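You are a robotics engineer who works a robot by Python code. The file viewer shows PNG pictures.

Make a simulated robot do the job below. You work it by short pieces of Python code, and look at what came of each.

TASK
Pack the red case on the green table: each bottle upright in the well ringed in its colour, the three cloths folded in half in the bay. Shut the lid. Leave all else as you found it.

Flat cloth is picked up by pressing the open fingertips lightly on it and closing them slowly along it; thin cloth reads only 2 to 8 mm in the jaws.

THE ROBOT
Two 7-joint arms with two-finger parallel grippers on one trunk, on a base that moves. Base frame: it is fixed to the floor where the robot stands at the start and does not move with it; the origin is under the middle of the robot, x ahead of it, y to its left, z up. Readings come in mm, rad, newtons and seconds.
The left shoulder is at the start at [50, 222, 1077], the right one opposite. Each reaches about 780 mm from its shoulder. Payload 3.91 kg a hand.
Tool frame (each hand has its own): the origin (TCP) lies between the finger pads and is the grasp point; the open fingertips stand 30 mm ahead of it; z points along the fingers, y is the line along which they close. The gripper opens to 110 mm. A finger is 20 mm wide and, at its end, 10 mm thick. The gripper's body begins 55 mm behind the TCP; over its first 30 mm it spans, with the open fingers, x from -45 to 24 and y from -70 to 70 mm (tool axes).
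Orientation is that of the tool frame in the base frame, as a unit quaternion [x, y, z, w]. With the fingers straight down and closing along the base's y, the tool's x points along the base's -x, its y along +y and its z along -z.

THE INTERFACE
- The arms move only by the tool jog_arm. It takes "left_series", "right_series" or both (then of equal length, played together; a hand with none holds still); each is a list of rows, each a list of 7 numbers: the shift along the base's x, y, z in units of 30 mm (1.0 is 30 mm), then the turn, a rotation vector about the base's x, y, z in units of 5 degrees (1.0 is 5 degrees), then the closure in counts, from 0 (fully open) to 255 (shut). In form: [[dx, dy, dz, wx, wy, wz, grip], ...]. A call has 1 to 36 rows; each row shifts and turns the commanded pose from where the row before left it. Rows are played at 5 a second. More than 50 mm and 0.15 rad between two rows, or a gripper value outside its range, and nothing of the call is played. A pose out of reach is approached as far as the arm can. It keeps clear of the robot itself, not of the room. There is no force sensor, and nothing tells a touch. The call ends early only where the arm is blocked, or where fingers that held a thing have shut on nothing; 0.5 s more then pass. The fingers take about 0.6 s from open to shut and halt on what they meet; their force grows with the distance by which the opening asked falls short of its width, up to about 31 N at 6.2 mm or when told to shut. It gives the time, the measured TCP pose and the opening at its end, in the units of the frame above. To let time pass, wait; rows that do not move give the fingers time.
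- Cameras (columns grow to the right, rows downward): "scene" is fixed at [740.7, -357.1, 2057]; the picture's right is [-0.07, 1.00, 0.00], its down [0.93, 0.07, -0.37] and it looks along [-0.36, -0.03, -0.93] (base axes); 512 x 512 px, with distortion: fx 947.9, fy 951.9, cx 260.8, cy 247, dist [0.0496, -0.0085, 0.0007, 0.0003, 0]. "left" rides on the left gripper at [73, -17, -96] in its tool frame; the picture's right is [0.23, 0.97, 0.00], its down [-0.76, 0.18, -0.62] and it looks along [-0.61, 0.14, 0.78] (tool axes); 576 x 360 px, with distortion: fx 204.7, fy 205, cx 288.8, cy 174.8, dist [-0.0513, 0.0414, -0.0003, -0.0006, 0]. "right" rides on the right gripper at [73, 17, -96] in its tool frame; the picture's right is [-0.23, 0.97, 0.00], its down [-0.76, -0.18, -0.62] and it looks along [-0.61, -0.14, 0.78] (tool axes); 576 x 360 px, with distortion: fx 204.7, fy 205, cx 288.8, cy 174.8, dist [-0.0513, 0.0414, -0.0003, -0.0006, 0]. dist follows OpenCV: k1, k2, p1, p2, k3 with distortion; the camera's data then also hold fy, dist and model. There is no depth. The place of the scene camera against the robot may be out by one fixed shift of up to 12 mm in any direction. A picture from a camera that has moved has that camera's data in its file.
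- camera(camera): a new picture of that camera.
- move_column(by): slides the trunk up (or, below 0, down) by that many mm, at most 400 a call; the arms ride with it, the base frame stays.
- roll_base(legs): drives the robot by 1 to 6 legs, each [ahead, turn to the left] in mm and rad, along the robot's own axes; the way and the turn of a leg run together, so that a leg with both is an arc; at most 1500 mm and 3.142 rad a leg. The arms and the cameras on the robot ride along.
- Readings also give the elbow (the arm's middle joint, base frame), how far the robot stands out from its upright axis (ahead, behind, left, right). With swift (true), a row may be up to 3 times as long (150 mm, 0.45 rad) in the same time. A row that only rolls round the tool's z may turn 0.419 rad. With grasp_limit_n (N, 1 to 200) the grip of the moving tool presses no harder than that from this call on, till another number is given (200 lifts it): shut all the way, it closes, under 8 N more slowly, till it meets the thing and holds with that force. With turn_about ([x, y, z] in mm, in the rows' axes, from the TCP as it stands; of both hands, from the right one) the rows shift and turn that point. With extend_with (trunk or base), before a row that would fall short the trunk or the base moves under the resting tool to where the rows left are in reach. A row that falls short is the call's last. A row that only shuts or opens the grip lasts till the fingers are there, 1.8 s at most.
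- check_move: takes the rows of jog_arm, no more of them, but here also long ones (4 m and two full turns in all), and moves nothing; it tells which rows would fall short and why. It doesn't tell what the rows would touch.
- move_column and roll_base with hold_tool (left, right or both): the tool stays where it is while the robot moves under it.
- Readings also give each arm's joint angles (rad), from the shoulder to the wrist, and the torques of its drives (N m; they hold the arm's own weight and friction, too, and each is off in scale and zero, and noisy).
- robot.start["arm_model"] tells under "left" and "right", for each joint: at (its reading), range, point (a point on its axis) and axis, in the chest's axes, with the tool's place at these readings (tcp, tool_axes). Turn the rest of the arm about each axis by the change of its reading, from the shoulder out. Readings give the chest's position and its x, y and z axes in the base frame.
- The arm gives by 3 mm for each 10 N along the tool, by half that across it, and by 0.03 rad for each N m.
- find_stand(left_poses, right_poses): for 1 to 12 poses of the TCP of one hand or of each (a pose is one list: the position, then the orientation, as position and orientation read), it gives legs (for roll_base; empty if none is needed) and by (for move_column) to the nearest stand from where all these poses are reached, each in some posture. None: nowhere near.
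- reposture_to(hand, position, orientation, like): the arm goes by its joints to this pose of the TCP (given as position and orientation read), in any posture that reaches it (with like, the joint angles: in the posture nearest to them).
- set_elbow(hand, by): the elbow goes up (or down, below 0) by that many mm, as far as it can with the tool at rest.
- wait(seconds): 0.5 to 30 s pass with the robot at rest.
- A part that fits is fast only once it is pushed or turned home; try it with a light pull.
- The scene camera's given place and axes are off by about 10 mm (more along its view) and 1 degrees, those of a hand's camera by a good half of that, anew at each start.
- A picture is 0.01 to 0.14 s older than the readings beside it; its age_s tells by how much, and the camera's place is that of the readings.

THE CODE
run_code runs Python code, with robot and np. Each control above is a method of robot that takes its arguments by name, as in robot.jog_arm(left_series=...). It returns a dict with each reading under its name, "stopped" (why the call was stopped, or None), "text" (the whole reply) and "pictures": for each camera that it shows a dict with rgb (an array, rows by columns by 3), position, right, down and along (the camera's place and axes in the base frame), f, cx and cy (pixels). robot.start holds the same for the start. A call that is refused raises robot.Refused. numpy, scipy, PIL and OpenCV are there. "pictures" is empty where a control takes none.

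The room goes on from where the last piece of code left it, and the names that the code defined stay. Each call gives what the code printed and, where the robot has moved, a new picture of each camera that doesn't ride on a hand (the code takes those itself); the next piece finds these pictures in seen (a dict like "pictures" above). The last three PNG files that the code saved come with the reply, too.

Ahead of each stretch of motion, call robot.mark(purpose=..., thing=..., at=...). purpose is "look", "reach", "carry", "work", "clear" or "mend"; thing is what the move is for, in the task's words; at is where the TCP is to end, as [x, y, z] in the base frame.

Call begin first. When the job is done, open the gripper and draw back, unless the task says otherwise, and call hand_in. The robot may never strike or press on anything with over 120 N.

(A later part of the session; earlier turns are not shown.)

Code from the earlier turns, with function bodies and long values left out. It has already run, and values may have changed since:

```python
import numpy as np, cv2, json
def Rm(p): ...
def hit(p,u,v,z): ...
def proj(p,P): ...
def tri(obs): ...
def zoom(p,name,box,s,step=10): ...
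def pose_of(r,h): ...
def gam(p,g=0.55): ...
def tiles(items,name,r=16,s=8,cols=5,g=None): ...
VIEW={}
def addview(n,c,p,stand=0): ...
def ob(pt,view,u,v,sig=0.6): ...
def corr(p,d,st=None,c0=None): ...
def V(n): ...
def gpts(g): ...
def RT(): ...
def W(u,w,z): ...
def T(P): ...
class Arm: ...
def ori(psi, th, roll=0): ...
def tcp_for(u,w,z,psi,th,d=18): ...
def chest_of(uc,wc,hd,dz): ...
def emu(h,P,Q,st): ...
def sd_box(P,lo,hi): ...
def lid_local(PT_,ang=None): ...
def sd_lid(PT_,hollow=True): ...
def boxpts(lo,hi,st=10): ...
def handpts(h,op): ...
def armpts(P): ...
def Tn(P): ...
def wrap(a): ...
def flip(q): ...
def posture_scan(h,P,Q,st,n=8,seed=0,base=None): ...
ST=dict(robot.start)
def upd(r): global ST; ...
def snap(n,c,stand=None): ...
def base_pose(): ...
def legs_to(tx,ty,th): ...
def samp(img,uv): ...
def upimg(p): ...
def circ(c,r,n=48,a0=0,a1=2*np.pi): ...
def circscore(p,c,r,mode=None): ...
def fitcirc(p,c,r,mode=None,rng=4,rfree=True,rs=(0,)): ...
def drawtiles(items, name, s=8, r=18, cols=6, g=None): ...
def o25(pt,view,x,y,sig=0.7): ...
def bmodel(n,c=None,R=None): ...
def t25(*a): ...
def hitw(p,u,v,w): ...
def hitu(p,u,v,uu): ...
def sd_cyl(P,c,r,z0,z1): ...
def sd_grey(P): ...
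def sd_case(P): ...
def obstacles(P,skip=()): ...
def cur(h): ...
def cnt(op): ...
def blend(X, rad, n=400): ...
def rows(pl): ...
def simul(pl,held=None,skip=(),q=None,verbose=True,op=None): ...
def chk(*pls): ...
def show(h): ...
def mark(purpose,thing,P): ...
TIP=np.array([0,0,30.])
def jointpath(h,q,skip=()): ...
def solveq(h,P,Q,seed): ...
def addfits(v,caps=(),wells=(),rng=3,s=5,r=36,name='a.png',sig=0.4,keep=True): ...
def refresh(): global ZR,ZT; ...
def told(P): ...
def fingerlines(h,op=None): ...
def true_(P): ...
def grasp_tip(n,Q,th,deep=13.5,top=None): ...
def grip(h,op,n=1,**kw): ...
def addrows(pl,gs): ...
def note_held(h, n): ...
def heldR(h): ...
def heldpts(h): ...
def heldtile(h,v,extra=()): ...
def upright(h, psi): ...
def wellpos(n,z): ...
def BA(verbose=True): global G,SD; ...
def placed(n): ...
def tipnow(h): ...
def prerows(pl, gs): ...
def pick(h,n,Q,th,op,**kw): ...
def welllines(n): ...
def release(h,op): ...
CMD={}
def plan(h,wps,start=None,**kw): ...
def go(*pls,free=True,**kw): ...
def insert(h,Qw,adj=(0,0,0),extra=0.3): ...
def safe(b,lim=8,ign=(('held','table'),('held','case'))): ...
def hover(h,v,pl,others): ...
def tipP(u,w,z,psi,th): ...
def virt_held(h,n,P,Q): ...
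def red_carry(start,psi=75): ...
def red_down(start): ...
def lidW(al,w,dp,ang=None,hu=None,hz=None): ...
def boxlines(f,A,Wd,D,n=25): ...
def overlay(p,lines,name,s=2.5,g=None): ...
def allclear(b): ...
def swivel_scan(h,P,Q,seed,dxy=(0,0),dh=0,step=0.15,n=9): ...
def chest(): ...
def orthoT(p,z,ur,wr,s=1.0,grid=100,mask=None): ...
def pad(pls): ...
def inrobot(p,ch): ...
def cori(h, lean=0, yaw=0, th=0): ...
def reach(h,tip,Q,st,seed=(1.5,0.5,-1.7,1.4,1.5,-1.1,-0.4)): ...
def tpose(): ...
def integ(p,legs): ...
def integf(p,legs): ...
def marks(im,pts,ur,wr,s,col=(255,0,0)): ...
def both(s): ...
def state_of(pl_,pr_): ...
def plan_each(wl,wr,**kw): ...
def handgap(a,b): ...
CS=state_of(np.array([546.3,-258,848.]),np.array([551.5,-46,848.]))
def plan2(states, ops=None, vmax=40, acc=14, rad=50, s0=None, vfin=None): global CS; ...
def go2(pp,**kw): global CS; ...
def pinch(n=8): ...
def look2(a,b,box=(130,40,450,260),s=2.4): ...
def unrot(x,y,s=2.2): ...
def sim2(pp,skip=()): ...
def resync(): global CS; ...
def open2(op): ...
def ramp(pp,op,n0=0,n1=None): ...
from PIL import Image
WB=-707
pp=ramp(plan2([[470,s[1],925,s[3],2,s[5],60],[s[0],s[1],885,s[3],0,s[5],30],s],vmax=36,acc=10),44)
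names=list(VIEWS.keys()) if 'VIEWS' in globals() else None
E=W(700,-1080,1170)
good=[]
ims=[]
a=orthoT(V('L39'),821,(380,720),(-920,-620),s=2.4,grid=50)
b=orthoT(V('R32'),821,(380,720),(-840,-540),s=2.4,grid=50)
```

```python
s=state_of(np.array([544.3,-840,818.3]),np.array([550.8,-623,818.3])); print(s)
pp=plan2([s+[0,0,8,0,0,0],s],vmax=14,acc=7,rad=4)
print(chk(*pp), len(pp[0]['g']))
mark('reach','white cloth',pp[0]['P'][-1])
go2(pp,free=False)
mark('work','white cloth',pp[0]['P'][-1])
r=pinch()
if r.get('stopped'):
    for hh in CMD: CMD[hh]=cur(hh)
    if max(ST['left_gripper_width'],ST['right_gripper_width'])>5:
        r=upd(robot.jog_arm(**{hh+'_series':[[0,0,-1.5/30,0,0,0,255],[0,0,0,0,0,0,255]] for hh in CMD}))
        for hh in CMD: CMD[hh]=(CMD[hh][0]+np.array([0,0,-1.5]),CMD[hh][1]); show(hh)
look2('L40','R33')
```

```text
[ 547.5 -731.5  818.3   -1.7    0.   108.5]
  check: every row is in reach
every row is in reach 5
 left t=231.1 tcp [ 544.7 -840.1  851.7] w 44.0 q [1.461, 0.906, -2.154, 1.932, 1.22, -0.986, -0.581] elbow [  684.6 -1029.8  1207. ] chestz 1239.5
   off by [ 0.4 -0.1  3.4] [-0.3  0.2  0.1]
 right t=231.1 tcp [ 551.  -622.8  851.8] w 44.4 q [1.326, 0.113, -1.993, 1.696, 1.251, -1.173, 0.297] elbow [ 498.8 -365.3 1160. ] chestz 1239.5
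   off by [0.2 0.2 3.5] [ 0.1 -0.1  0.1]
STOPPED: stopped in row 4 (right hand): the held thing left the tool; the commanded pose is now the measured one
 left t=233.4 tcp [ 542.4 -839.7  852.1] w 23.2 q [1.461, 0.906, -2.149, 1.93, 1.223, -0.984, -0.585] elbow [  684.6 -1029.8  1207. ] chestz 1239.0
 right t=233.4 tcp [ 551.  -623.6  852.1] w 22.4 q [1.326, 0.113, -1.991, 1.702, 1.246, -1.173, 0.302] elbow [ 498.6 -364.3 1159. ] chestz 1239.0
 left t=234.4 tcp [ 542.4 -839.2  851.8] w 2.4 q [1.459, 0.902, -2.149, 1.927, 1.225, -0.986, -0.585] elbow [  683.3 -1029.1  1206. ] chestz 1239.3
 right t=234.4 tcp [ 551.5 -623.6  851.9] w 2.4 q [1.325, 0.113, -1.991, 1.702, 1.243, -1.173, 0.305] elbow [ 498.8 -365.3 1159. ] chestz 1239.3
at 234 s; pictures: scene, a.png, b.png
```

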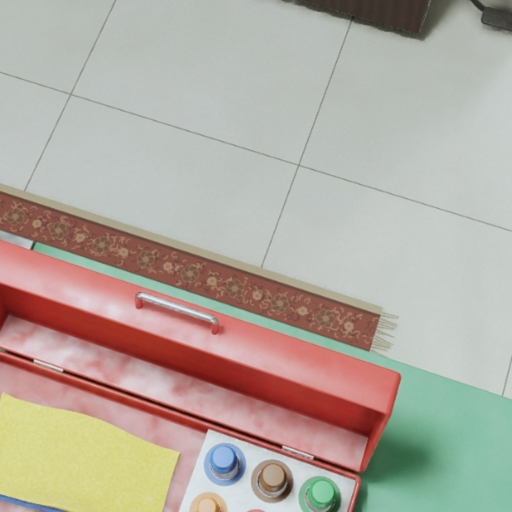

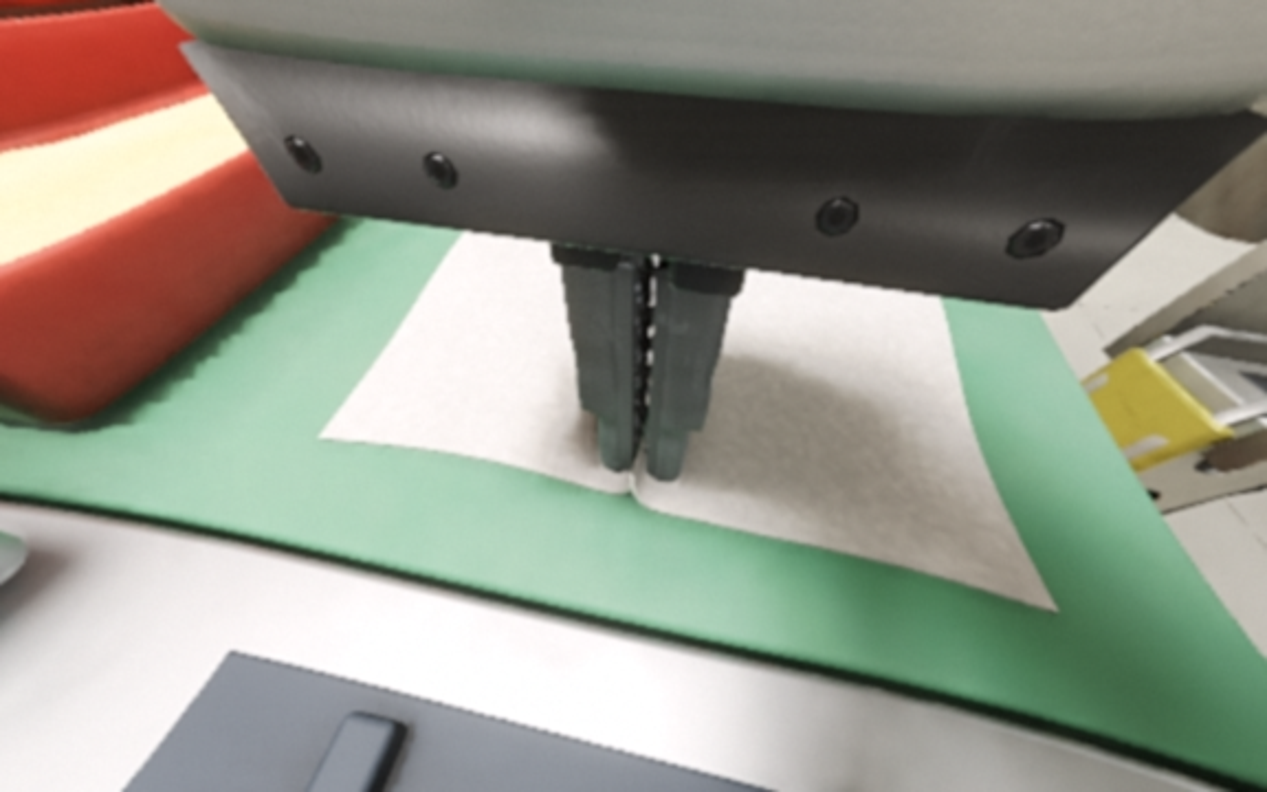

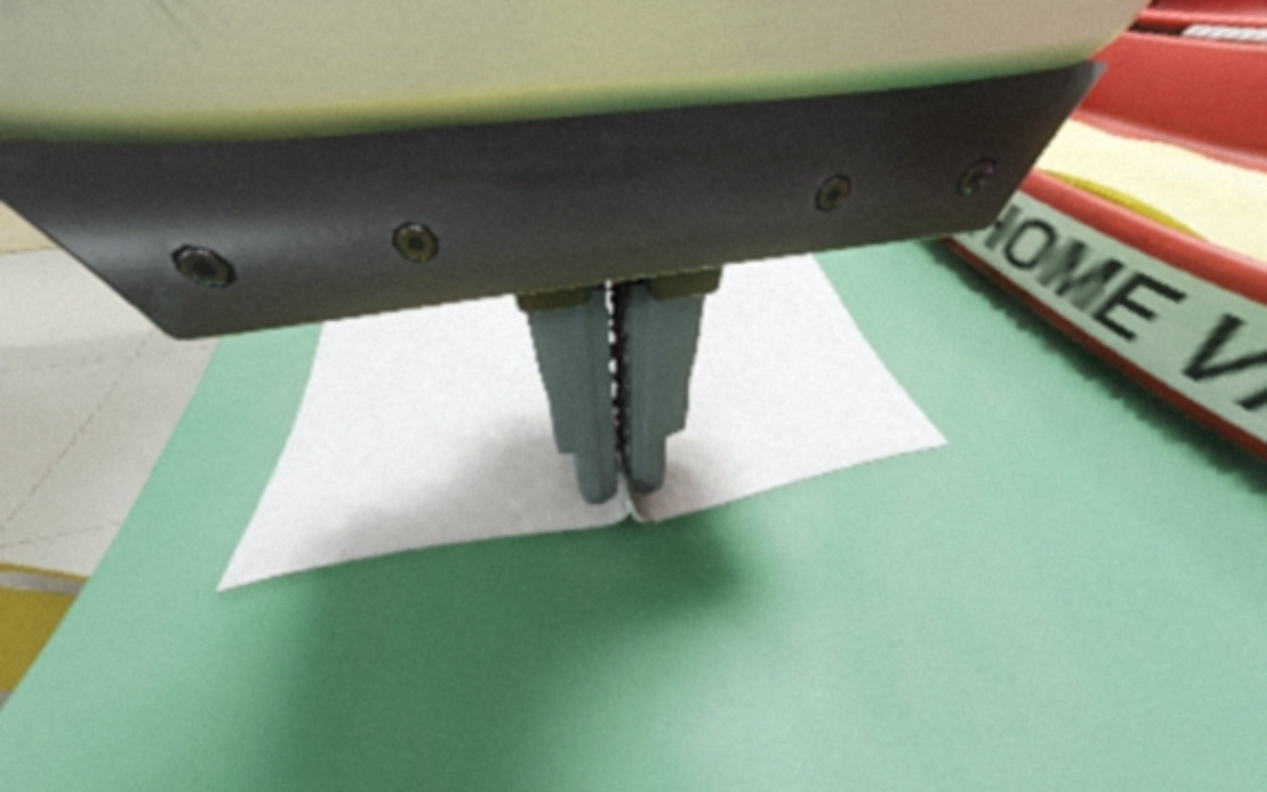

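```python
for k,pts in(('L40',[(319,437),(1058,611)]),('R33',[(217,591),(947,443)])):
    print(k,[T(hit(V(k),*unrot(*q),821)) for q in pts])
for u in (320,328,335):
    print(u,[T(hitu(V('R33'),*unrot(*q),u)) for q in [(1045,171),(1090,179),(1130,195),(1160,212),(1178,228)]])
ims=[]
for k in ('R33','R32','L39','L40'):
    p=V(k); im=np.ascontiguousarray(np.rot90(p['rgb'],2))
    c=im[0:180,420:576] if k[0]=='R' else im[0:180,0:156]
    ims.append(cv2.resize(c,None,fx=3,fy=3,interpolation=cv2.INTER_CUBIC))
Image.fromarray(np.hstack(ims)).save('a.png')
```

```text
L40 [array([ 435.4, -855.4,  821. ]), array([ 652.9, -864.9,  821. ])]
R33 [array([ 661.5, -614.6,  821. ]), array([ 444.3, -605.6,  821. ])]
320 [array([  54.5, -880.9,  848.7]), array([  49.5, -862.4,  852.2]), array([  45. , -846.1,  852.3]), array([  41.7, -833.9,  850.8]), array([  39.5, -825.7,  848.4])]
328 [array([  60.8, -873.6,  851.7]), array([  55.9, -855.8,  855.1]), array([  51.6, -840. ,  855.2]), array([  48.4, -828.2,  853.7]), array([  46.3, -820.2,  851.4])]
335 [array([  66.3, -867.3,  854.3]), array([  61.6, -850. ,  857.7]), array([  57.4, -834.7,  857.7]), array([  54.3, -823.2,  856.3]), array([  52.2, -815.5,  854. ])]
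at 234 s; pictures: a.png
```

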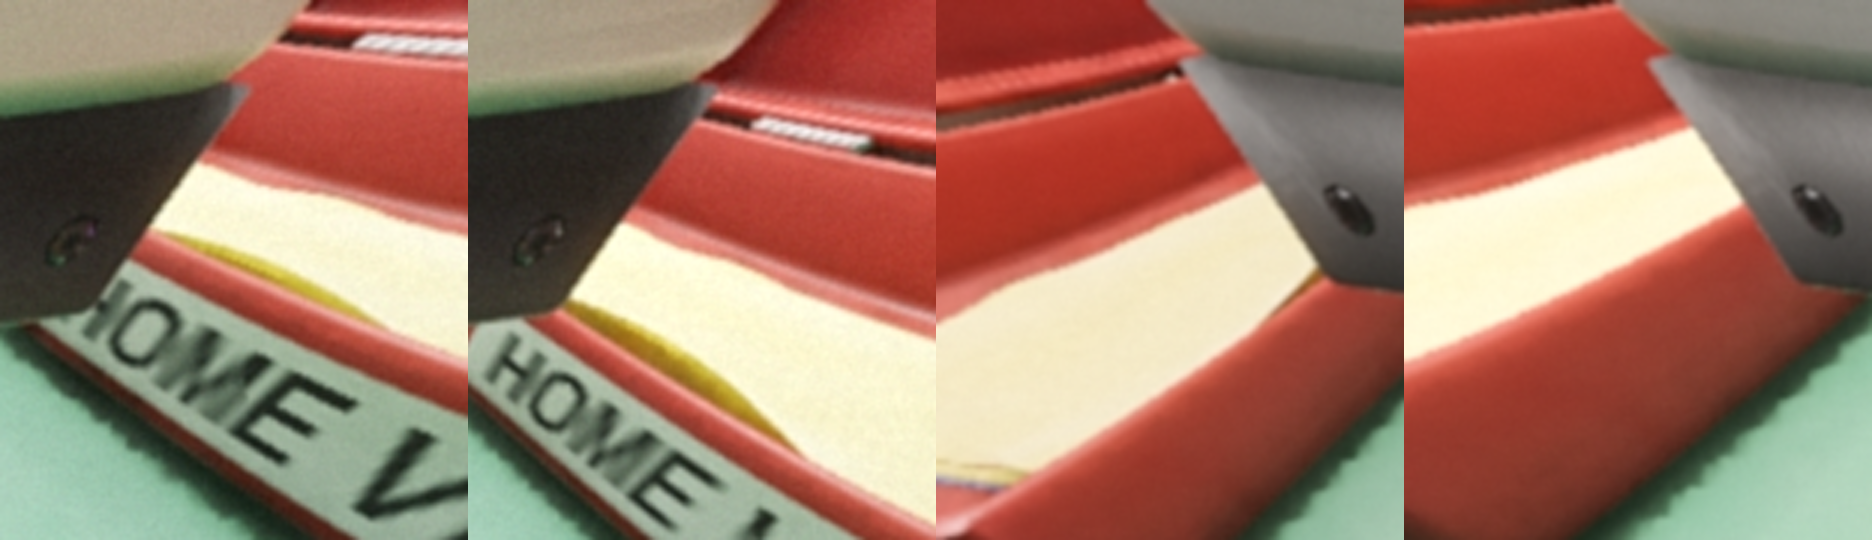

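```python
snap('S40','scene')
ims=[orthoT(V(k),834,(160,380),(-870,-540),s=2.4,grid=50) for k in ('L38','R31','S40')]
def crop(k,box,s=6):
    im=np.ascontiguousarray(np.rot90(V(k)['rgb'],2)); x0,y0,x1,y1=box
    return cv2.resize(im[y0:y1,x0:x1],None,fx=s,fy=s,interpolation=cv2.INTER_CUBIC)
Image.fromarray(np.vstack([np.hstack(ims[:2]),np.hstack([ims[2],ims[2]*0])])).save('a.png')
Image.fromarray(np.hstack([crop('L38',(180,110,330,280),5),crop('R31',(250,120,400,290),5)])).save('b.png')
```

```text
at 234 s; pictures: a.png, b.png
```

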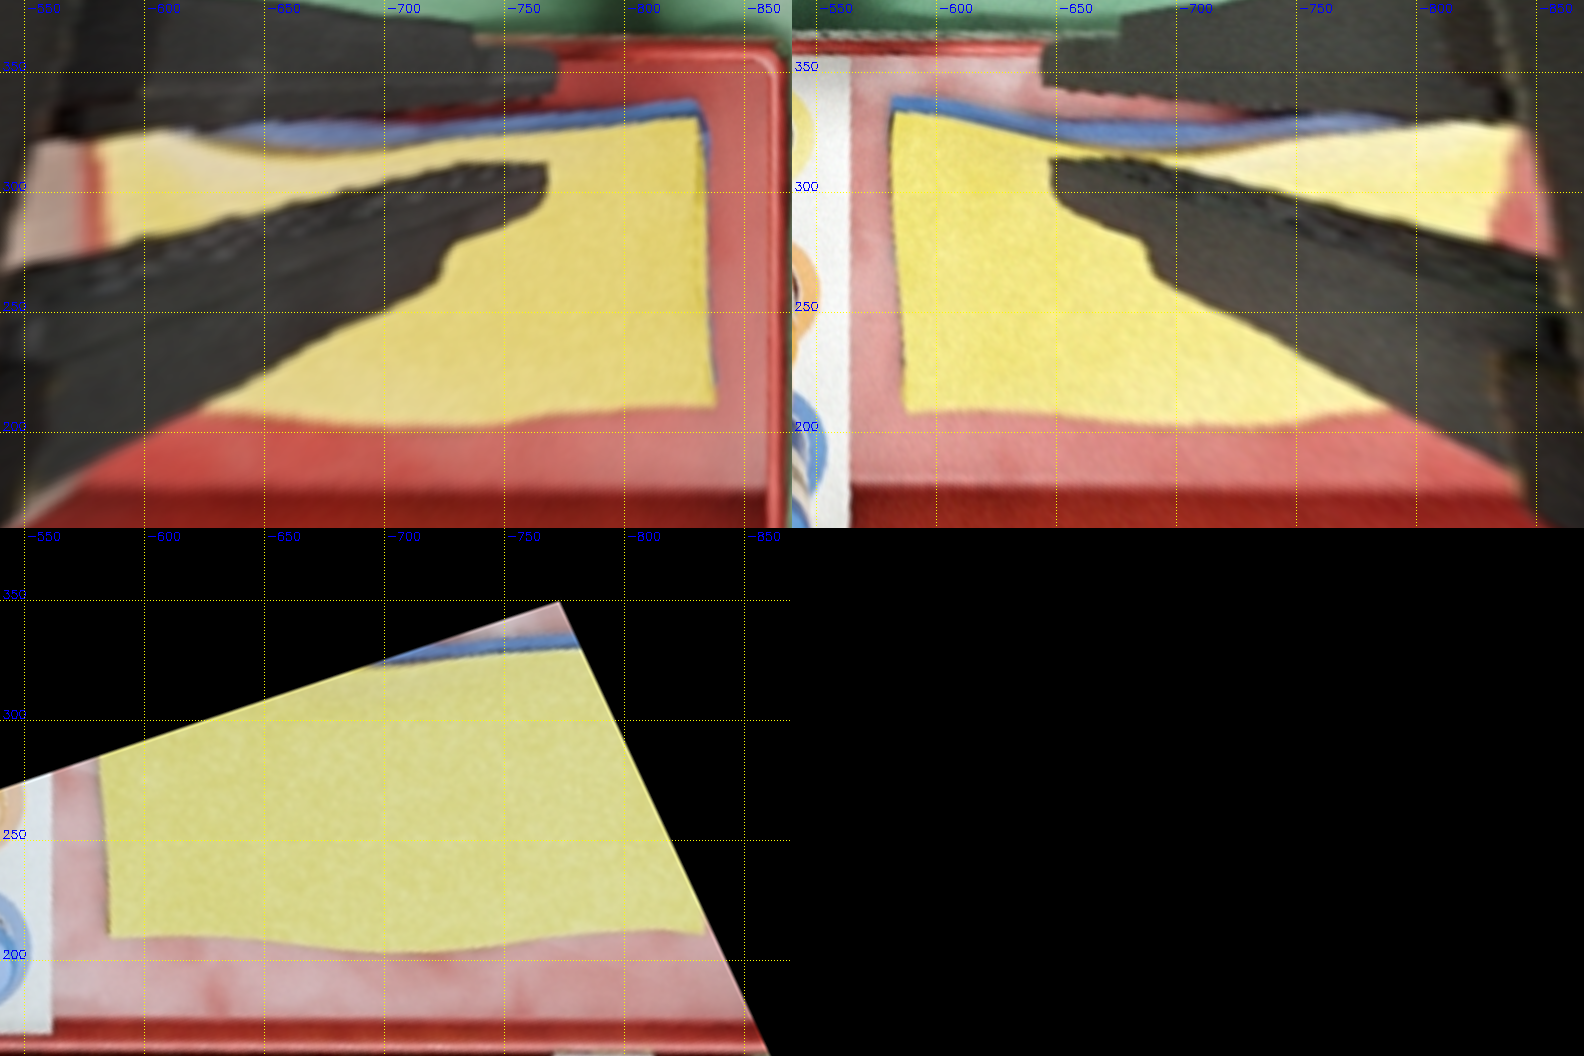

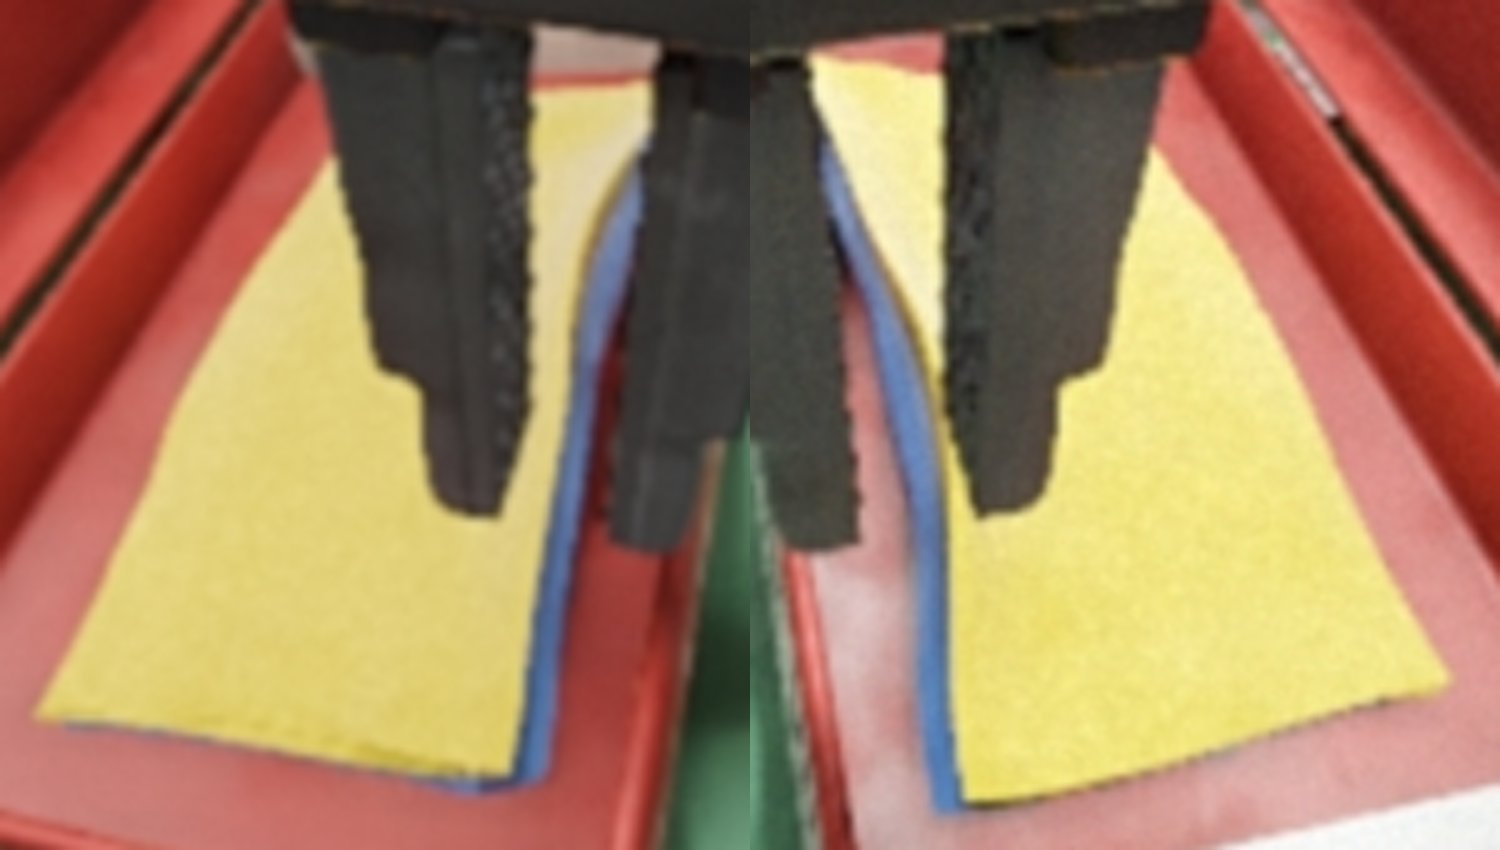

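```python
c0={hh:CMD[hh] for hh in CMD}
resync(); CMD.update(c0)
hs=108.1; CS[5]=107.9
pp=plan2([[CS[0],CS[1],965,CS[3],0,hs,45],[440,WB-4,1012,0,10,hs,60],[240,WB,1012,0,28,hs,40],[196,WB,962,0,32,hs]],vmax=30,acc=7)
print(len(pp[0]['g'])); b,ok=sim2(pp); print(ok)
for i in range(0,len(pp[0]['g']),2): print(i,T(pp[0]['P'][i]+pp[0]['Q'][i].apply(TIP)),T(pp[1]['P'][i]+pp[1]['Q'][i].apply(TIP)))
```

```text
left t=234.4 tcp [ 542.4 -839.2  851.8] w 2.4 q [1.459, 0.902, -2.149, 1.927, 1.225, -0.986, -0.585] elbow [  683.3 -1029.1  1206. ] chestz 1239.3
 right t=234.4 tcp [ 551.5 -623.6  851.9] w 2.4 q [1.325, 0.113, -1.991, 1.702, 1.243, -1.173, 0.305] elbow [ 498.8 -365.3 1159. ] chestz 1239.3
[ 546.9 -731.5  821.9   -2.4    0.   107.9]
23
 left rows 22 ikerr 0.0 margin (0.4, 4, 7) q [1.47, 0.37, -1.72, 0.92, 1.33, -0.86, -1.03] elbow [ 579.4 -908.9 1206.9]
   ['fing-table:1@0']
 right rows 22 ikerr 0.0 margin (0.47, 2, 22) q [1.49, 0.07, -1.78, 0.88, 1.13, -1.06, -0.43] elbow [ 491.7 -381.1 1210.1]
   ['fing-table:1@0']
  gap 124
  check: every row is in reach
True
0 [ 542.3 -839.7  820.6] [ 550.9 -623.6  820.6]
2 [ 542.3 -839.5  837.7] [ 551.2 -623.6  837.7]
4 [ 542.3 -839.4  881. ] [ 551.4 -623.6  881. ]
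6 [ 540.6 -839.1  937.6] [ 549.5 -623.2  937.6]
8 [ 516.5 -834.4  975.5] [ 523.3 -618.3  975.5]
10 [ 467.7 -825.2  998. ] [ 470.4 -609.   998. ]
12 [ 411.1 -819.1 1010.5] [ 411.4 -602.9 1010.5]
14 [ 350.7 -817.3 1012. ] [ 350.7 -601.1 1012. ]
16 [ 290.  -816.1 1012. ] [ 290.  -599.9 1012. ]
18 [ 236.7 -815.2 1001.2] [ 236.7 -599.  1001.2]
20 [ 206.1 -815.1  973.4] [ 206.1 -598.9  973.4]
22 [ 196.  -815.1  962. ] [ 196.  -598.9  962. ]
at 234 s; pictures: scene
```

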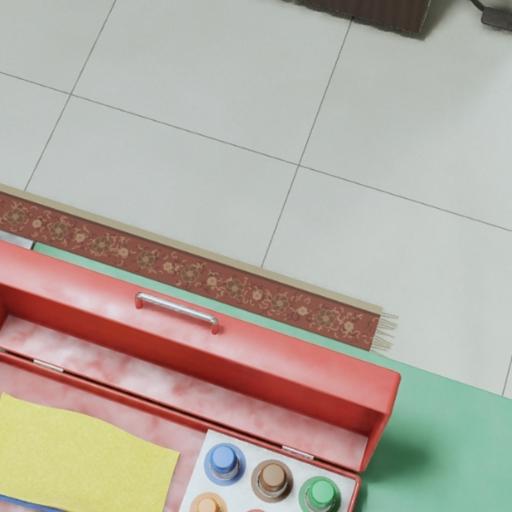

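```python
mark('carry','white cloth',pp[0]['P'][-1])
go2(pp)
look2('L41','R34')
```

```text
left t=239.1 tcp [ 212.5 -815.3  986.4] w 2.4 q [1.52, 0.365, -1.84, 0.92, 1.419, -0.82, -1.019] elbow [ 576.8 -907.8 1218.1] chestz 1238.4
   off by [ 0.6 -0.2 -1. ] [-0.1 -0.3 -0. ]
 right t=239.1 tcp [ 211.7 -599.2  986.3] w 2.4 q [1.522, 0.059, -1.862, 0.885, 1.199, -1.03, -0.41] elbow [ 490.2 -383.2 1218. ] chestz 1238.4
   off by [-0.2 -0.3 -1.1] [-0.1 -0.   0. ]
at 240 s; pictures: scene, a.png, b.png
```

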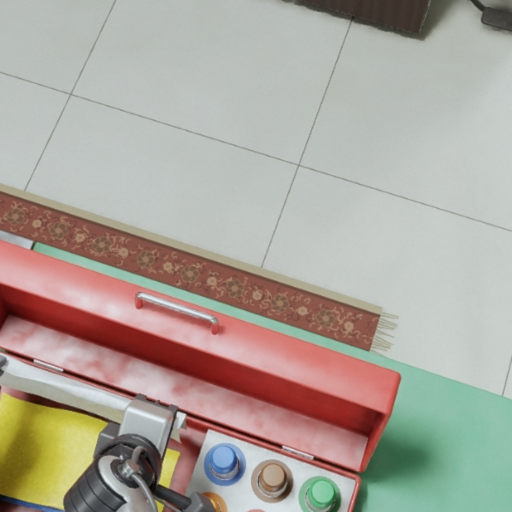

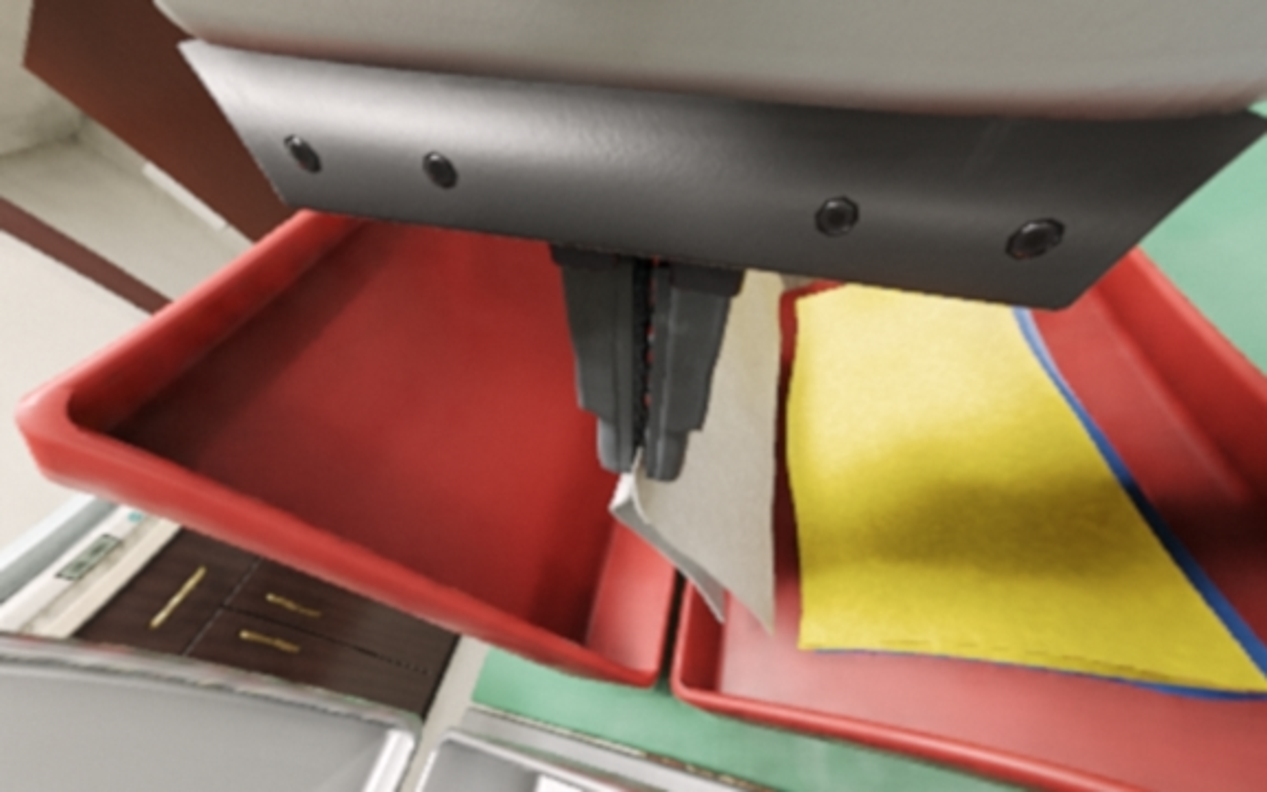

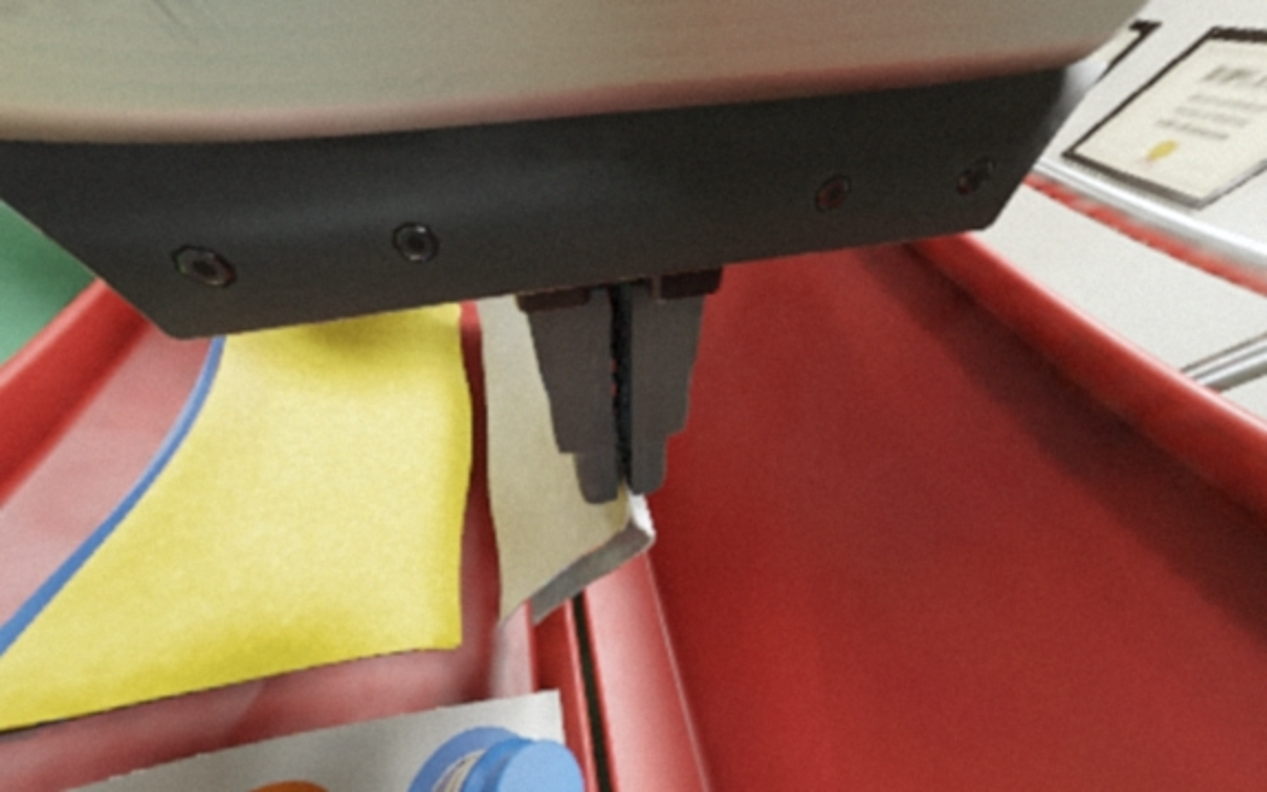

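```python
pp=plan2([[197,WB,941,0,33,hs,10],[222,WB,921,0,33,hs,25],[268,WB,884,0,32,hs,25],[302,WB,858,0,24,hs,15],[314,WB,847,0,20,hs]],vmax=17,acc=6)
b,ok=sim2(pp)
if ok:
    mark('carry','white cloth',pp[0]['P'][-1])
    go2(pp)
    look2('L42','R35')
```

```text
left rows 13 ikerr 0.0 margin (0.68, 3, 8) q [1.36, 0.55, -1.87, 1.28, 1.24, -0.87, -0.79] elbow [ 610.5 -953.6 1177.2]
   ['fing-case:19@13', 'fing-table:24@13']
 right rows 13 ikerr 0.0 margin (0.46, 2, 0) q [1.33, 0.15, -1.85, 1.19, 1.09, -1.1, -0.19] elbow [ 497.1 -354.1 1162.1]
   ['fing-case:19@13', 'fing-table:24@13']
  gap 124
  check: every row is in reach
 left t=243.3 tcp [ 324.4 -815.   874.9] w 2.4 q [1.419, 0.527, -1.974, 1.278, 1.295, -0.808, -0.764] elbow [ 604.8 -950.  1190.9] chestz 1238.9
   off by [ 0.2  0.1 -0.3] [ 0. -0.  0.]
 right t=243.3 tcp [ 324.2 -599.1  875.1] w 2.4 q [1.377, 0.136, -1.934, 1.189, 1.147, -1.052, -0.161] elbow [ 494.1 -359.3 1175. ] chestz 1238.9
   off by [-0.  -0.2 -0.1] [0.1 0.1 0. ]
at 243 s; pictures: scene, a.png, b.png
```

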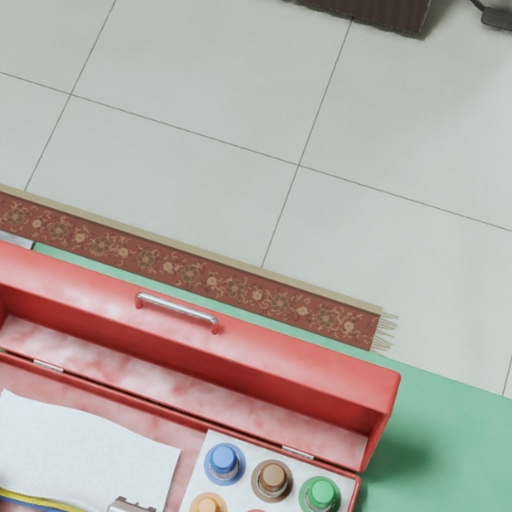

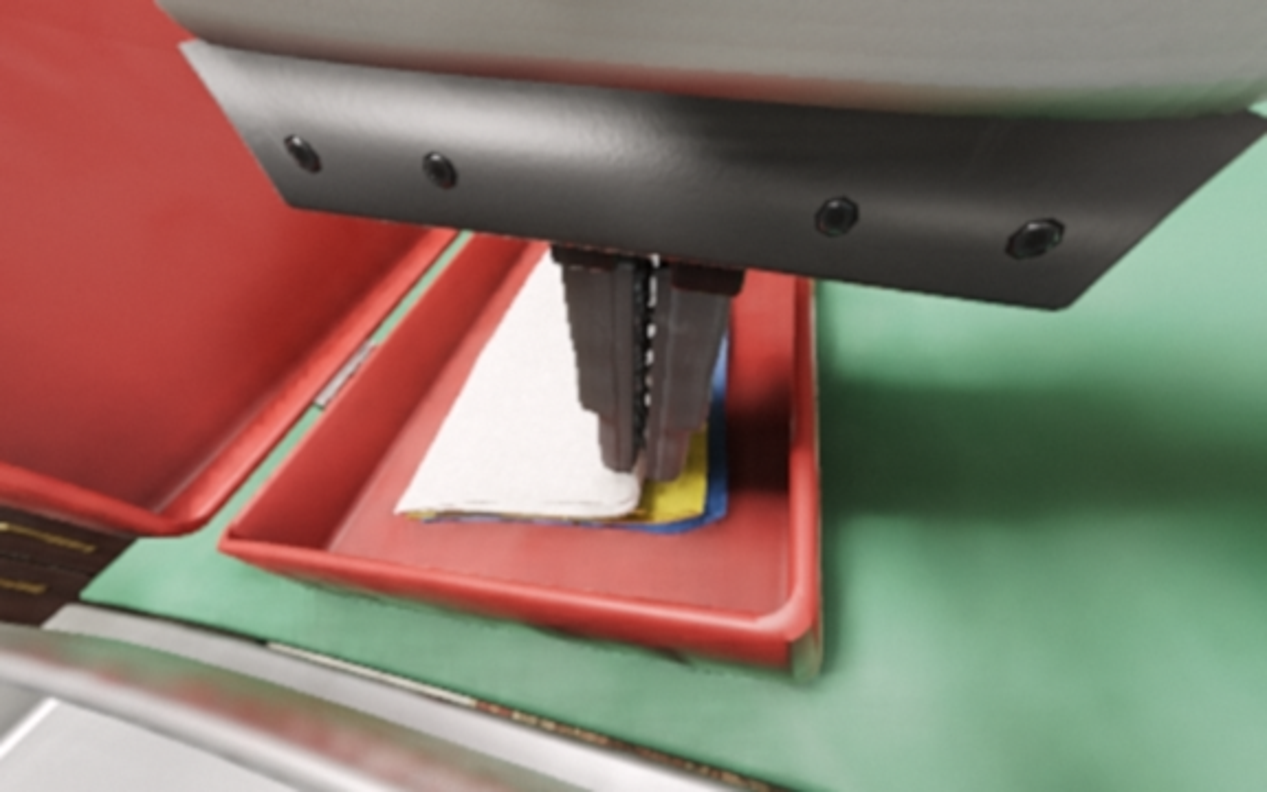

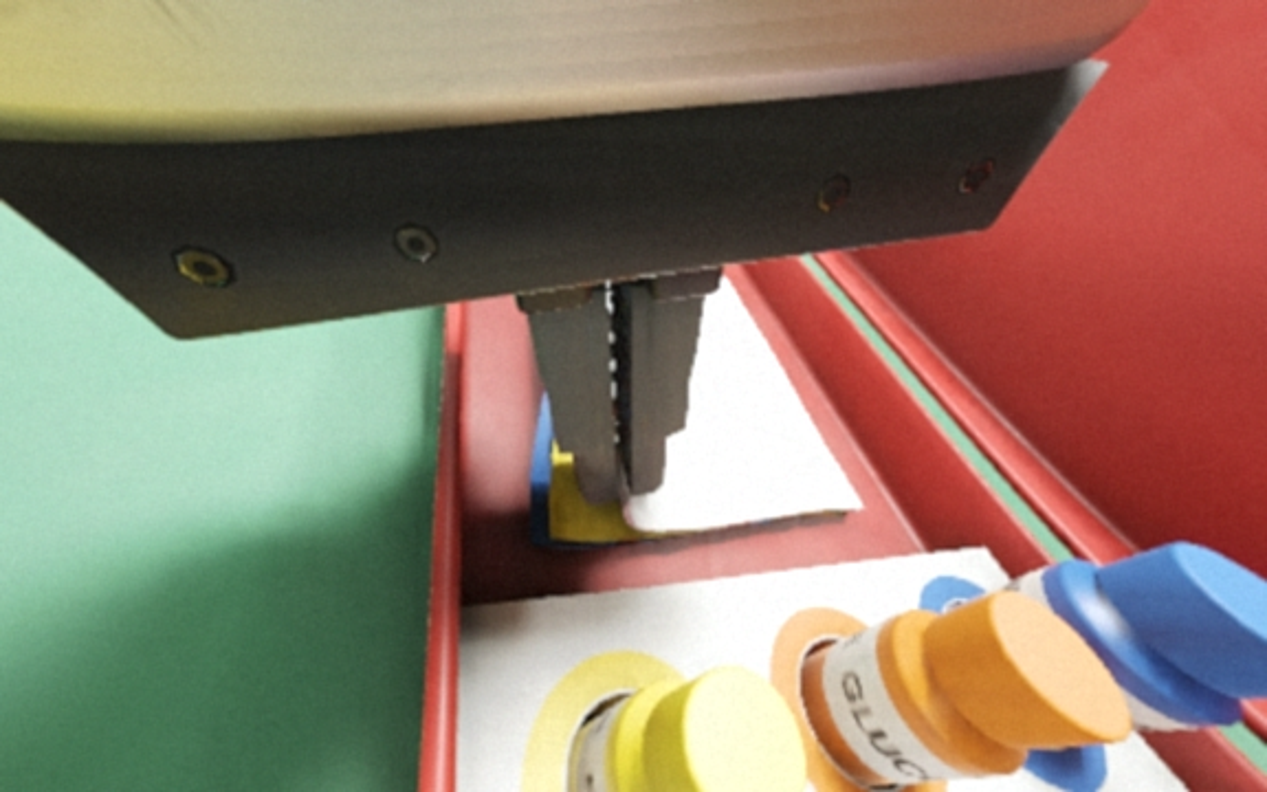

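```python
WPS=[[328,WB,887,0,20,hs,20],[350,WB,940,0,20,hs]]
pp=plan2(WPS,ops=13,vmax=22,acc=8)
mark('clear','white cloth',pp[0]['P'][-1])
open2(13.)
pp=plan2(WPS,ops=13,vmax=22,acc=8)
b,ok=sim2(pp)
if ok:
    go2(pp); look2('L43','R36')
```

```text
13.6 13.6
 left rows 7 ikerr 0.0 margin (0.6, 3, 0) q [1.58, 0.71, -1.89, 1.62, 1.28, -1.02, -0.68] elbow [ 635.5 -992.2 1235.2]
   ['fing-case:13@0', 'fing-table:22@0']
 right rows 7 ikerr 0.0 margin (0.54, 2, 0) q [1.53, 0.25, -1.83, 1.52, 1.19, -1.27, -0.05] elbow [ 487.7 -327.5 1222.7]
   ['fing-case:13@0', 'fing-table:22@0']
  gap 124
  check: every row is in reach
 left t=245.7 tcp [ 360.8 -815.   968.5] w 13.6 q [1.635, 0.696, -1.972, 1.623, 1.311, -0.974, -0.66] elbow [ 633.  -988.9 1248. ] chestz 1240.6
   off by [0.5 0.1 0.3] [ 0. -0.  0.]
 right t=245.7 tcp [ 360.4 -598.9  968.3] w 13.6 q [1.571, 0.237, -1.881, 1.52, 1.216, -1.225, -0.031] elbow [ 487.2 -330.1 1234. ] chestz 1240.6
   off by [0.2 0.  0.1] [-0.1  0.1  0. ]
at 246 s; pictures: scene, a.png, b.png
```

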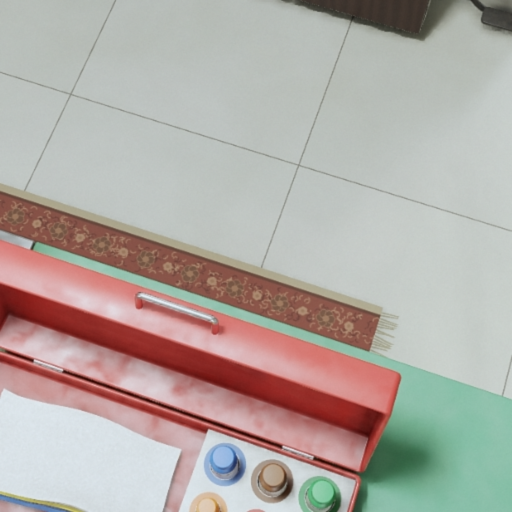

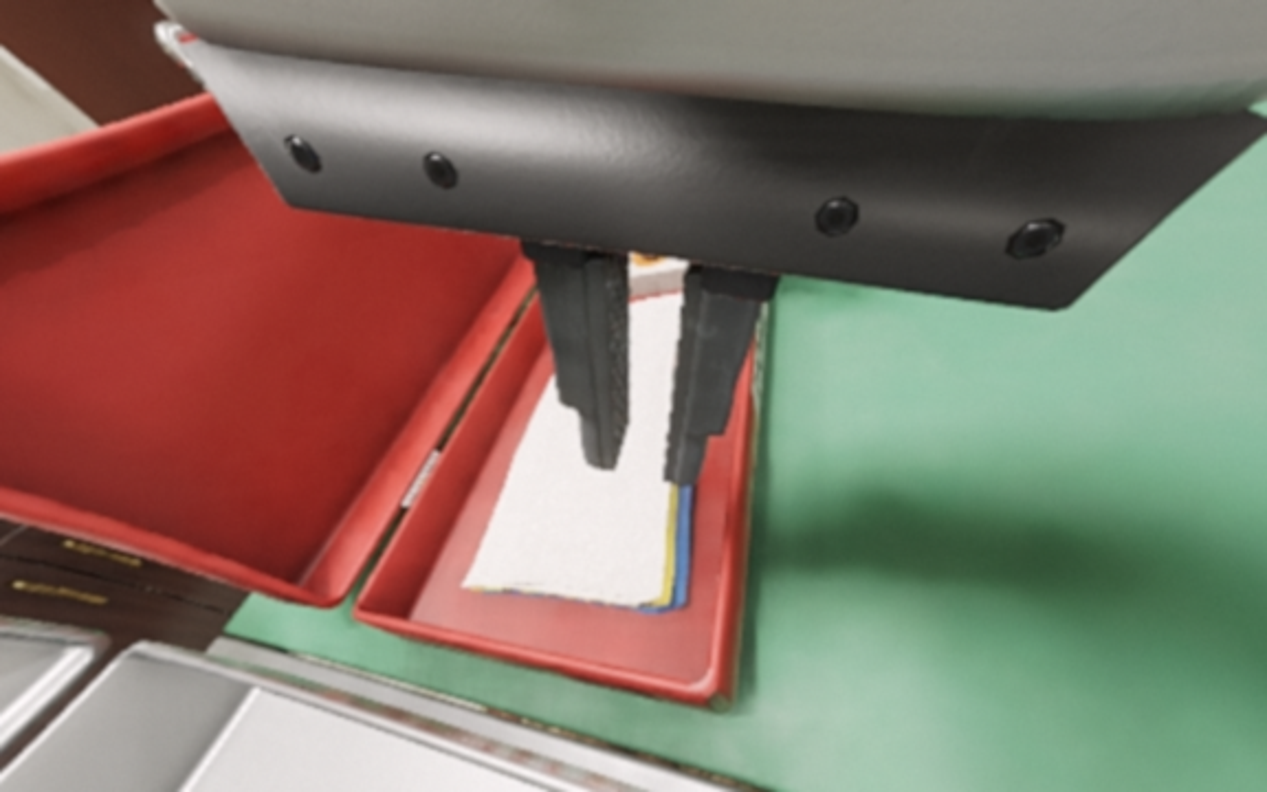

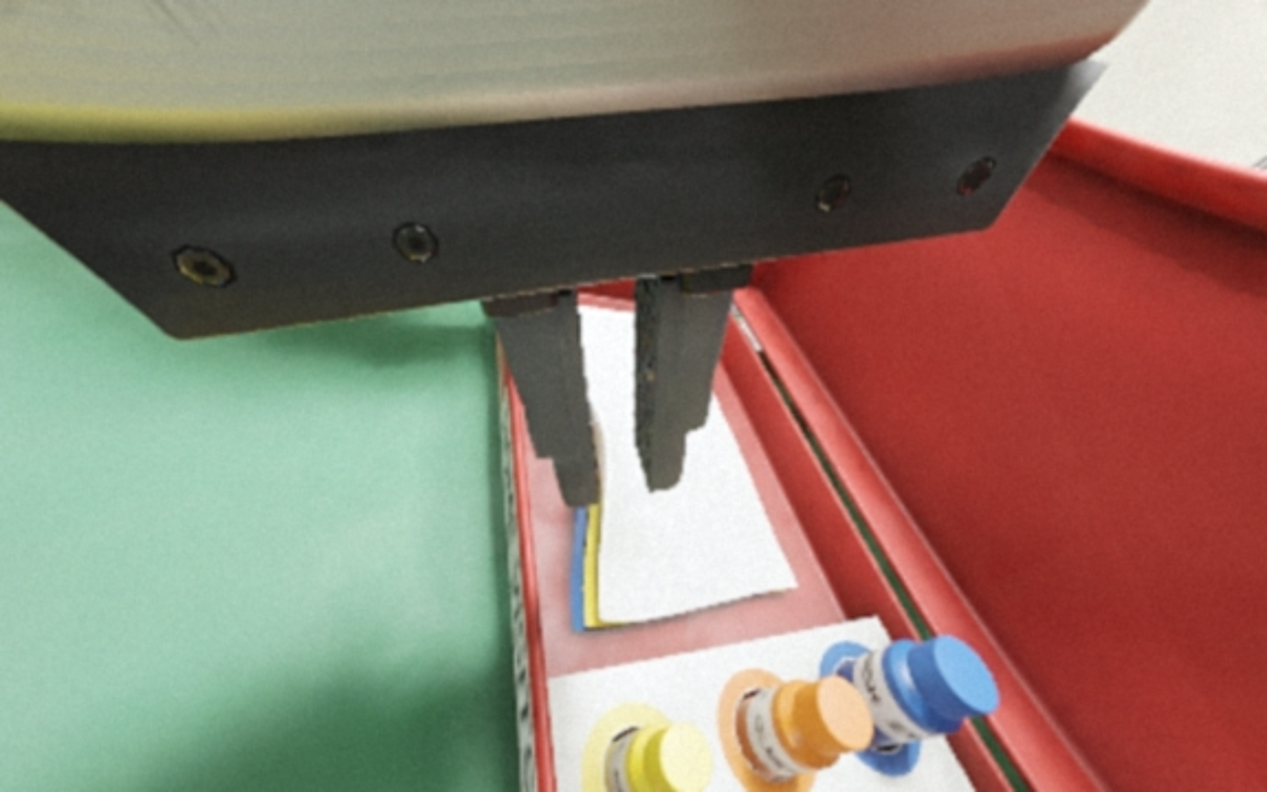

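```python
snap('S43','scene')
def draw(k,pts,box,s):
    p=V(k); im=zoom(p,None,box,s)
    for P in pts:
        q=proj(p,np.array(P)[None])[0]; cv2.circle(im,(int((q[0]-box[0])*s),int((q[1]-box[1])*s)),2,(0,255,0),-1)
    return im
bar=[W(99,w,1085) for w in np.arange(-567,-658,-15)]
print([ (k,np.round(proj(V(k),W(99,-612,1085)[None])[0])) for k in list(VIEW)[-24:]])
Image.fromarray(draw('S43',bar,(115,275,245,355),9)).save('a.png')
```

```text
[('L33', array([-10000., -10000.])), ('R26', array([-897., 1567.])), ('L34', array([-10000., -10000.])), ('R27', array([-897., 1567.])), ('L35', array([-10000., -10000.])), ('R28', array([-1497.,  2400.])), ('L36', array([366., 342.])), ('R29', array([ 67., 258.])), ('L37', array([663., 647.])), ('R30', array([-12072.,   6407.])), ('L38', array([508., 430.])), ('R31', array([-1232.,   763.])), ('L39', array([4714., 4519.])), ('R32', array([-39436759.,  19238020.])), ('L40', array([9236., 9357.])), ('R33', array([-8.4e+11,  4.4e+11])), ('S40', array([175., 307.])), ('L41', array([367., 343.])), ('R34', array([ 66., 258.])), ('L42', array([638., 618.])), ('R35', array([-9639.,  5180.])), ('L43', array([466., 349.])), ('R36', array([-207.,  307.])), ('S43', array([175., 307.]))]
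at 246 s; pictures: a.png
```

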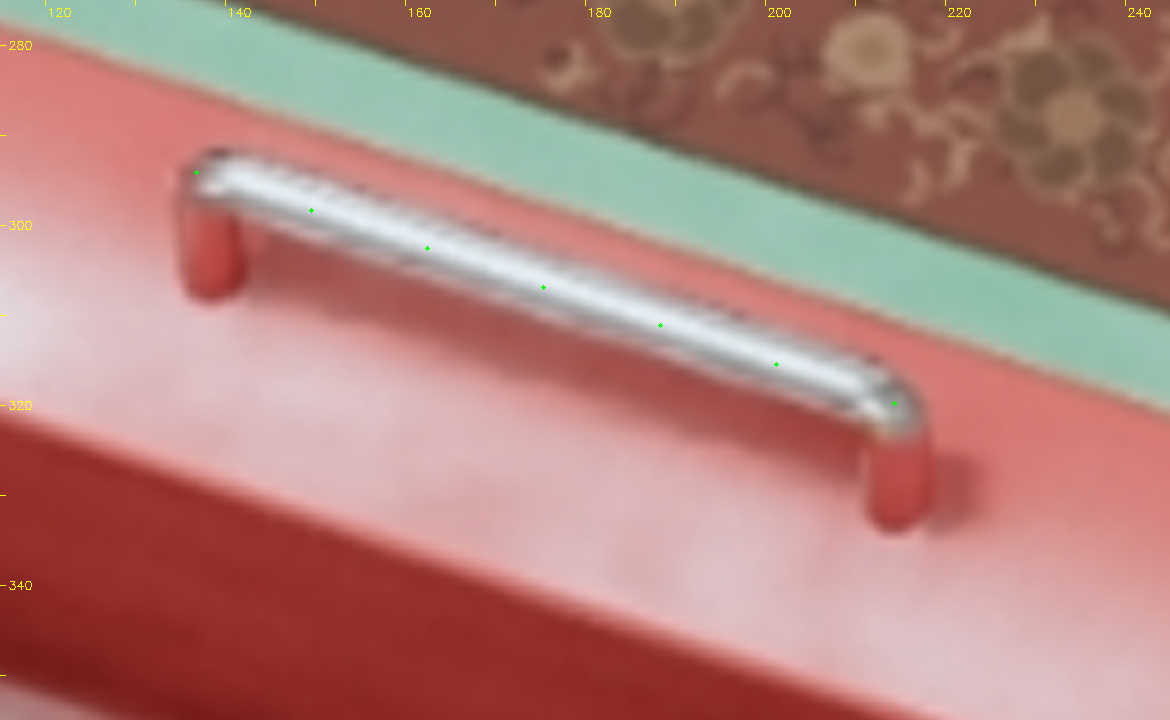

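```python
BAR=np.array([99.,1085.]); WH=-612
def htip(lean,back,bar=None):
    b=BAR if bar is None else bar; a=np.radians(lean); return W(b[0]+back*np.sin(a),WH,b[1]+back*np.cos(a))
for lean in (54,58,62):
    Q=cori('right',lean)
    pr=plan('right',[(W(300,WH,1070),cori('right',42),22,80),(htip(lean,85),Q,22,35),(htip(lean,-12),Q,22)],off=TIP)
    print(lean); b=simul(pr); chk(pr)
pl=plan('left',[(W(430,-825,975),cori('left',28),60,50),(W(520,-835,975),cori('left',35),100)],off=TIP); simul(pl); chk(pl)
```

```text
54
 right rows 13 ikerr 0.0 margin (0.19, 2, 13) q [1.54, -0.21, -1.75, 0.27, 1.01, -0.79, -0.62] elbow [ 513.  -461.9 1226.9]
   ['fing-lid:-5@13']
  check: every row is in reach
58
 right rows 12 ikerr 0.0 margin (0.27, 2, 12) q [1.55, -0.13, -1.82, 0.46, 0.88, -0.79, -0.41] elbow [ 503.8 -438.7 1228.4]
   ['fing-lid:-5@12']
  check: every row is in reach
62
 right rows 12 ikerr 0.0 margin (0.31, 2, 12) q [1.55, -0.09, -1.87, 0.56, 0.76, -0.79, -0.26] elbow [ 500.3 -427.8 1227.7]
   ['fing-lid:-5@12']
  check: every row is in reach
 left rows 7 ikerr 52.4 margin (0.04, 3, 7) q [2.06, 1.07, -2.53, 2.33, 0.7, -0.84, -0.1] elbow [  740.4 -1054.1  1297.8]
   []
  check: every row is in reach
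at 246 s; pictures: scene
```

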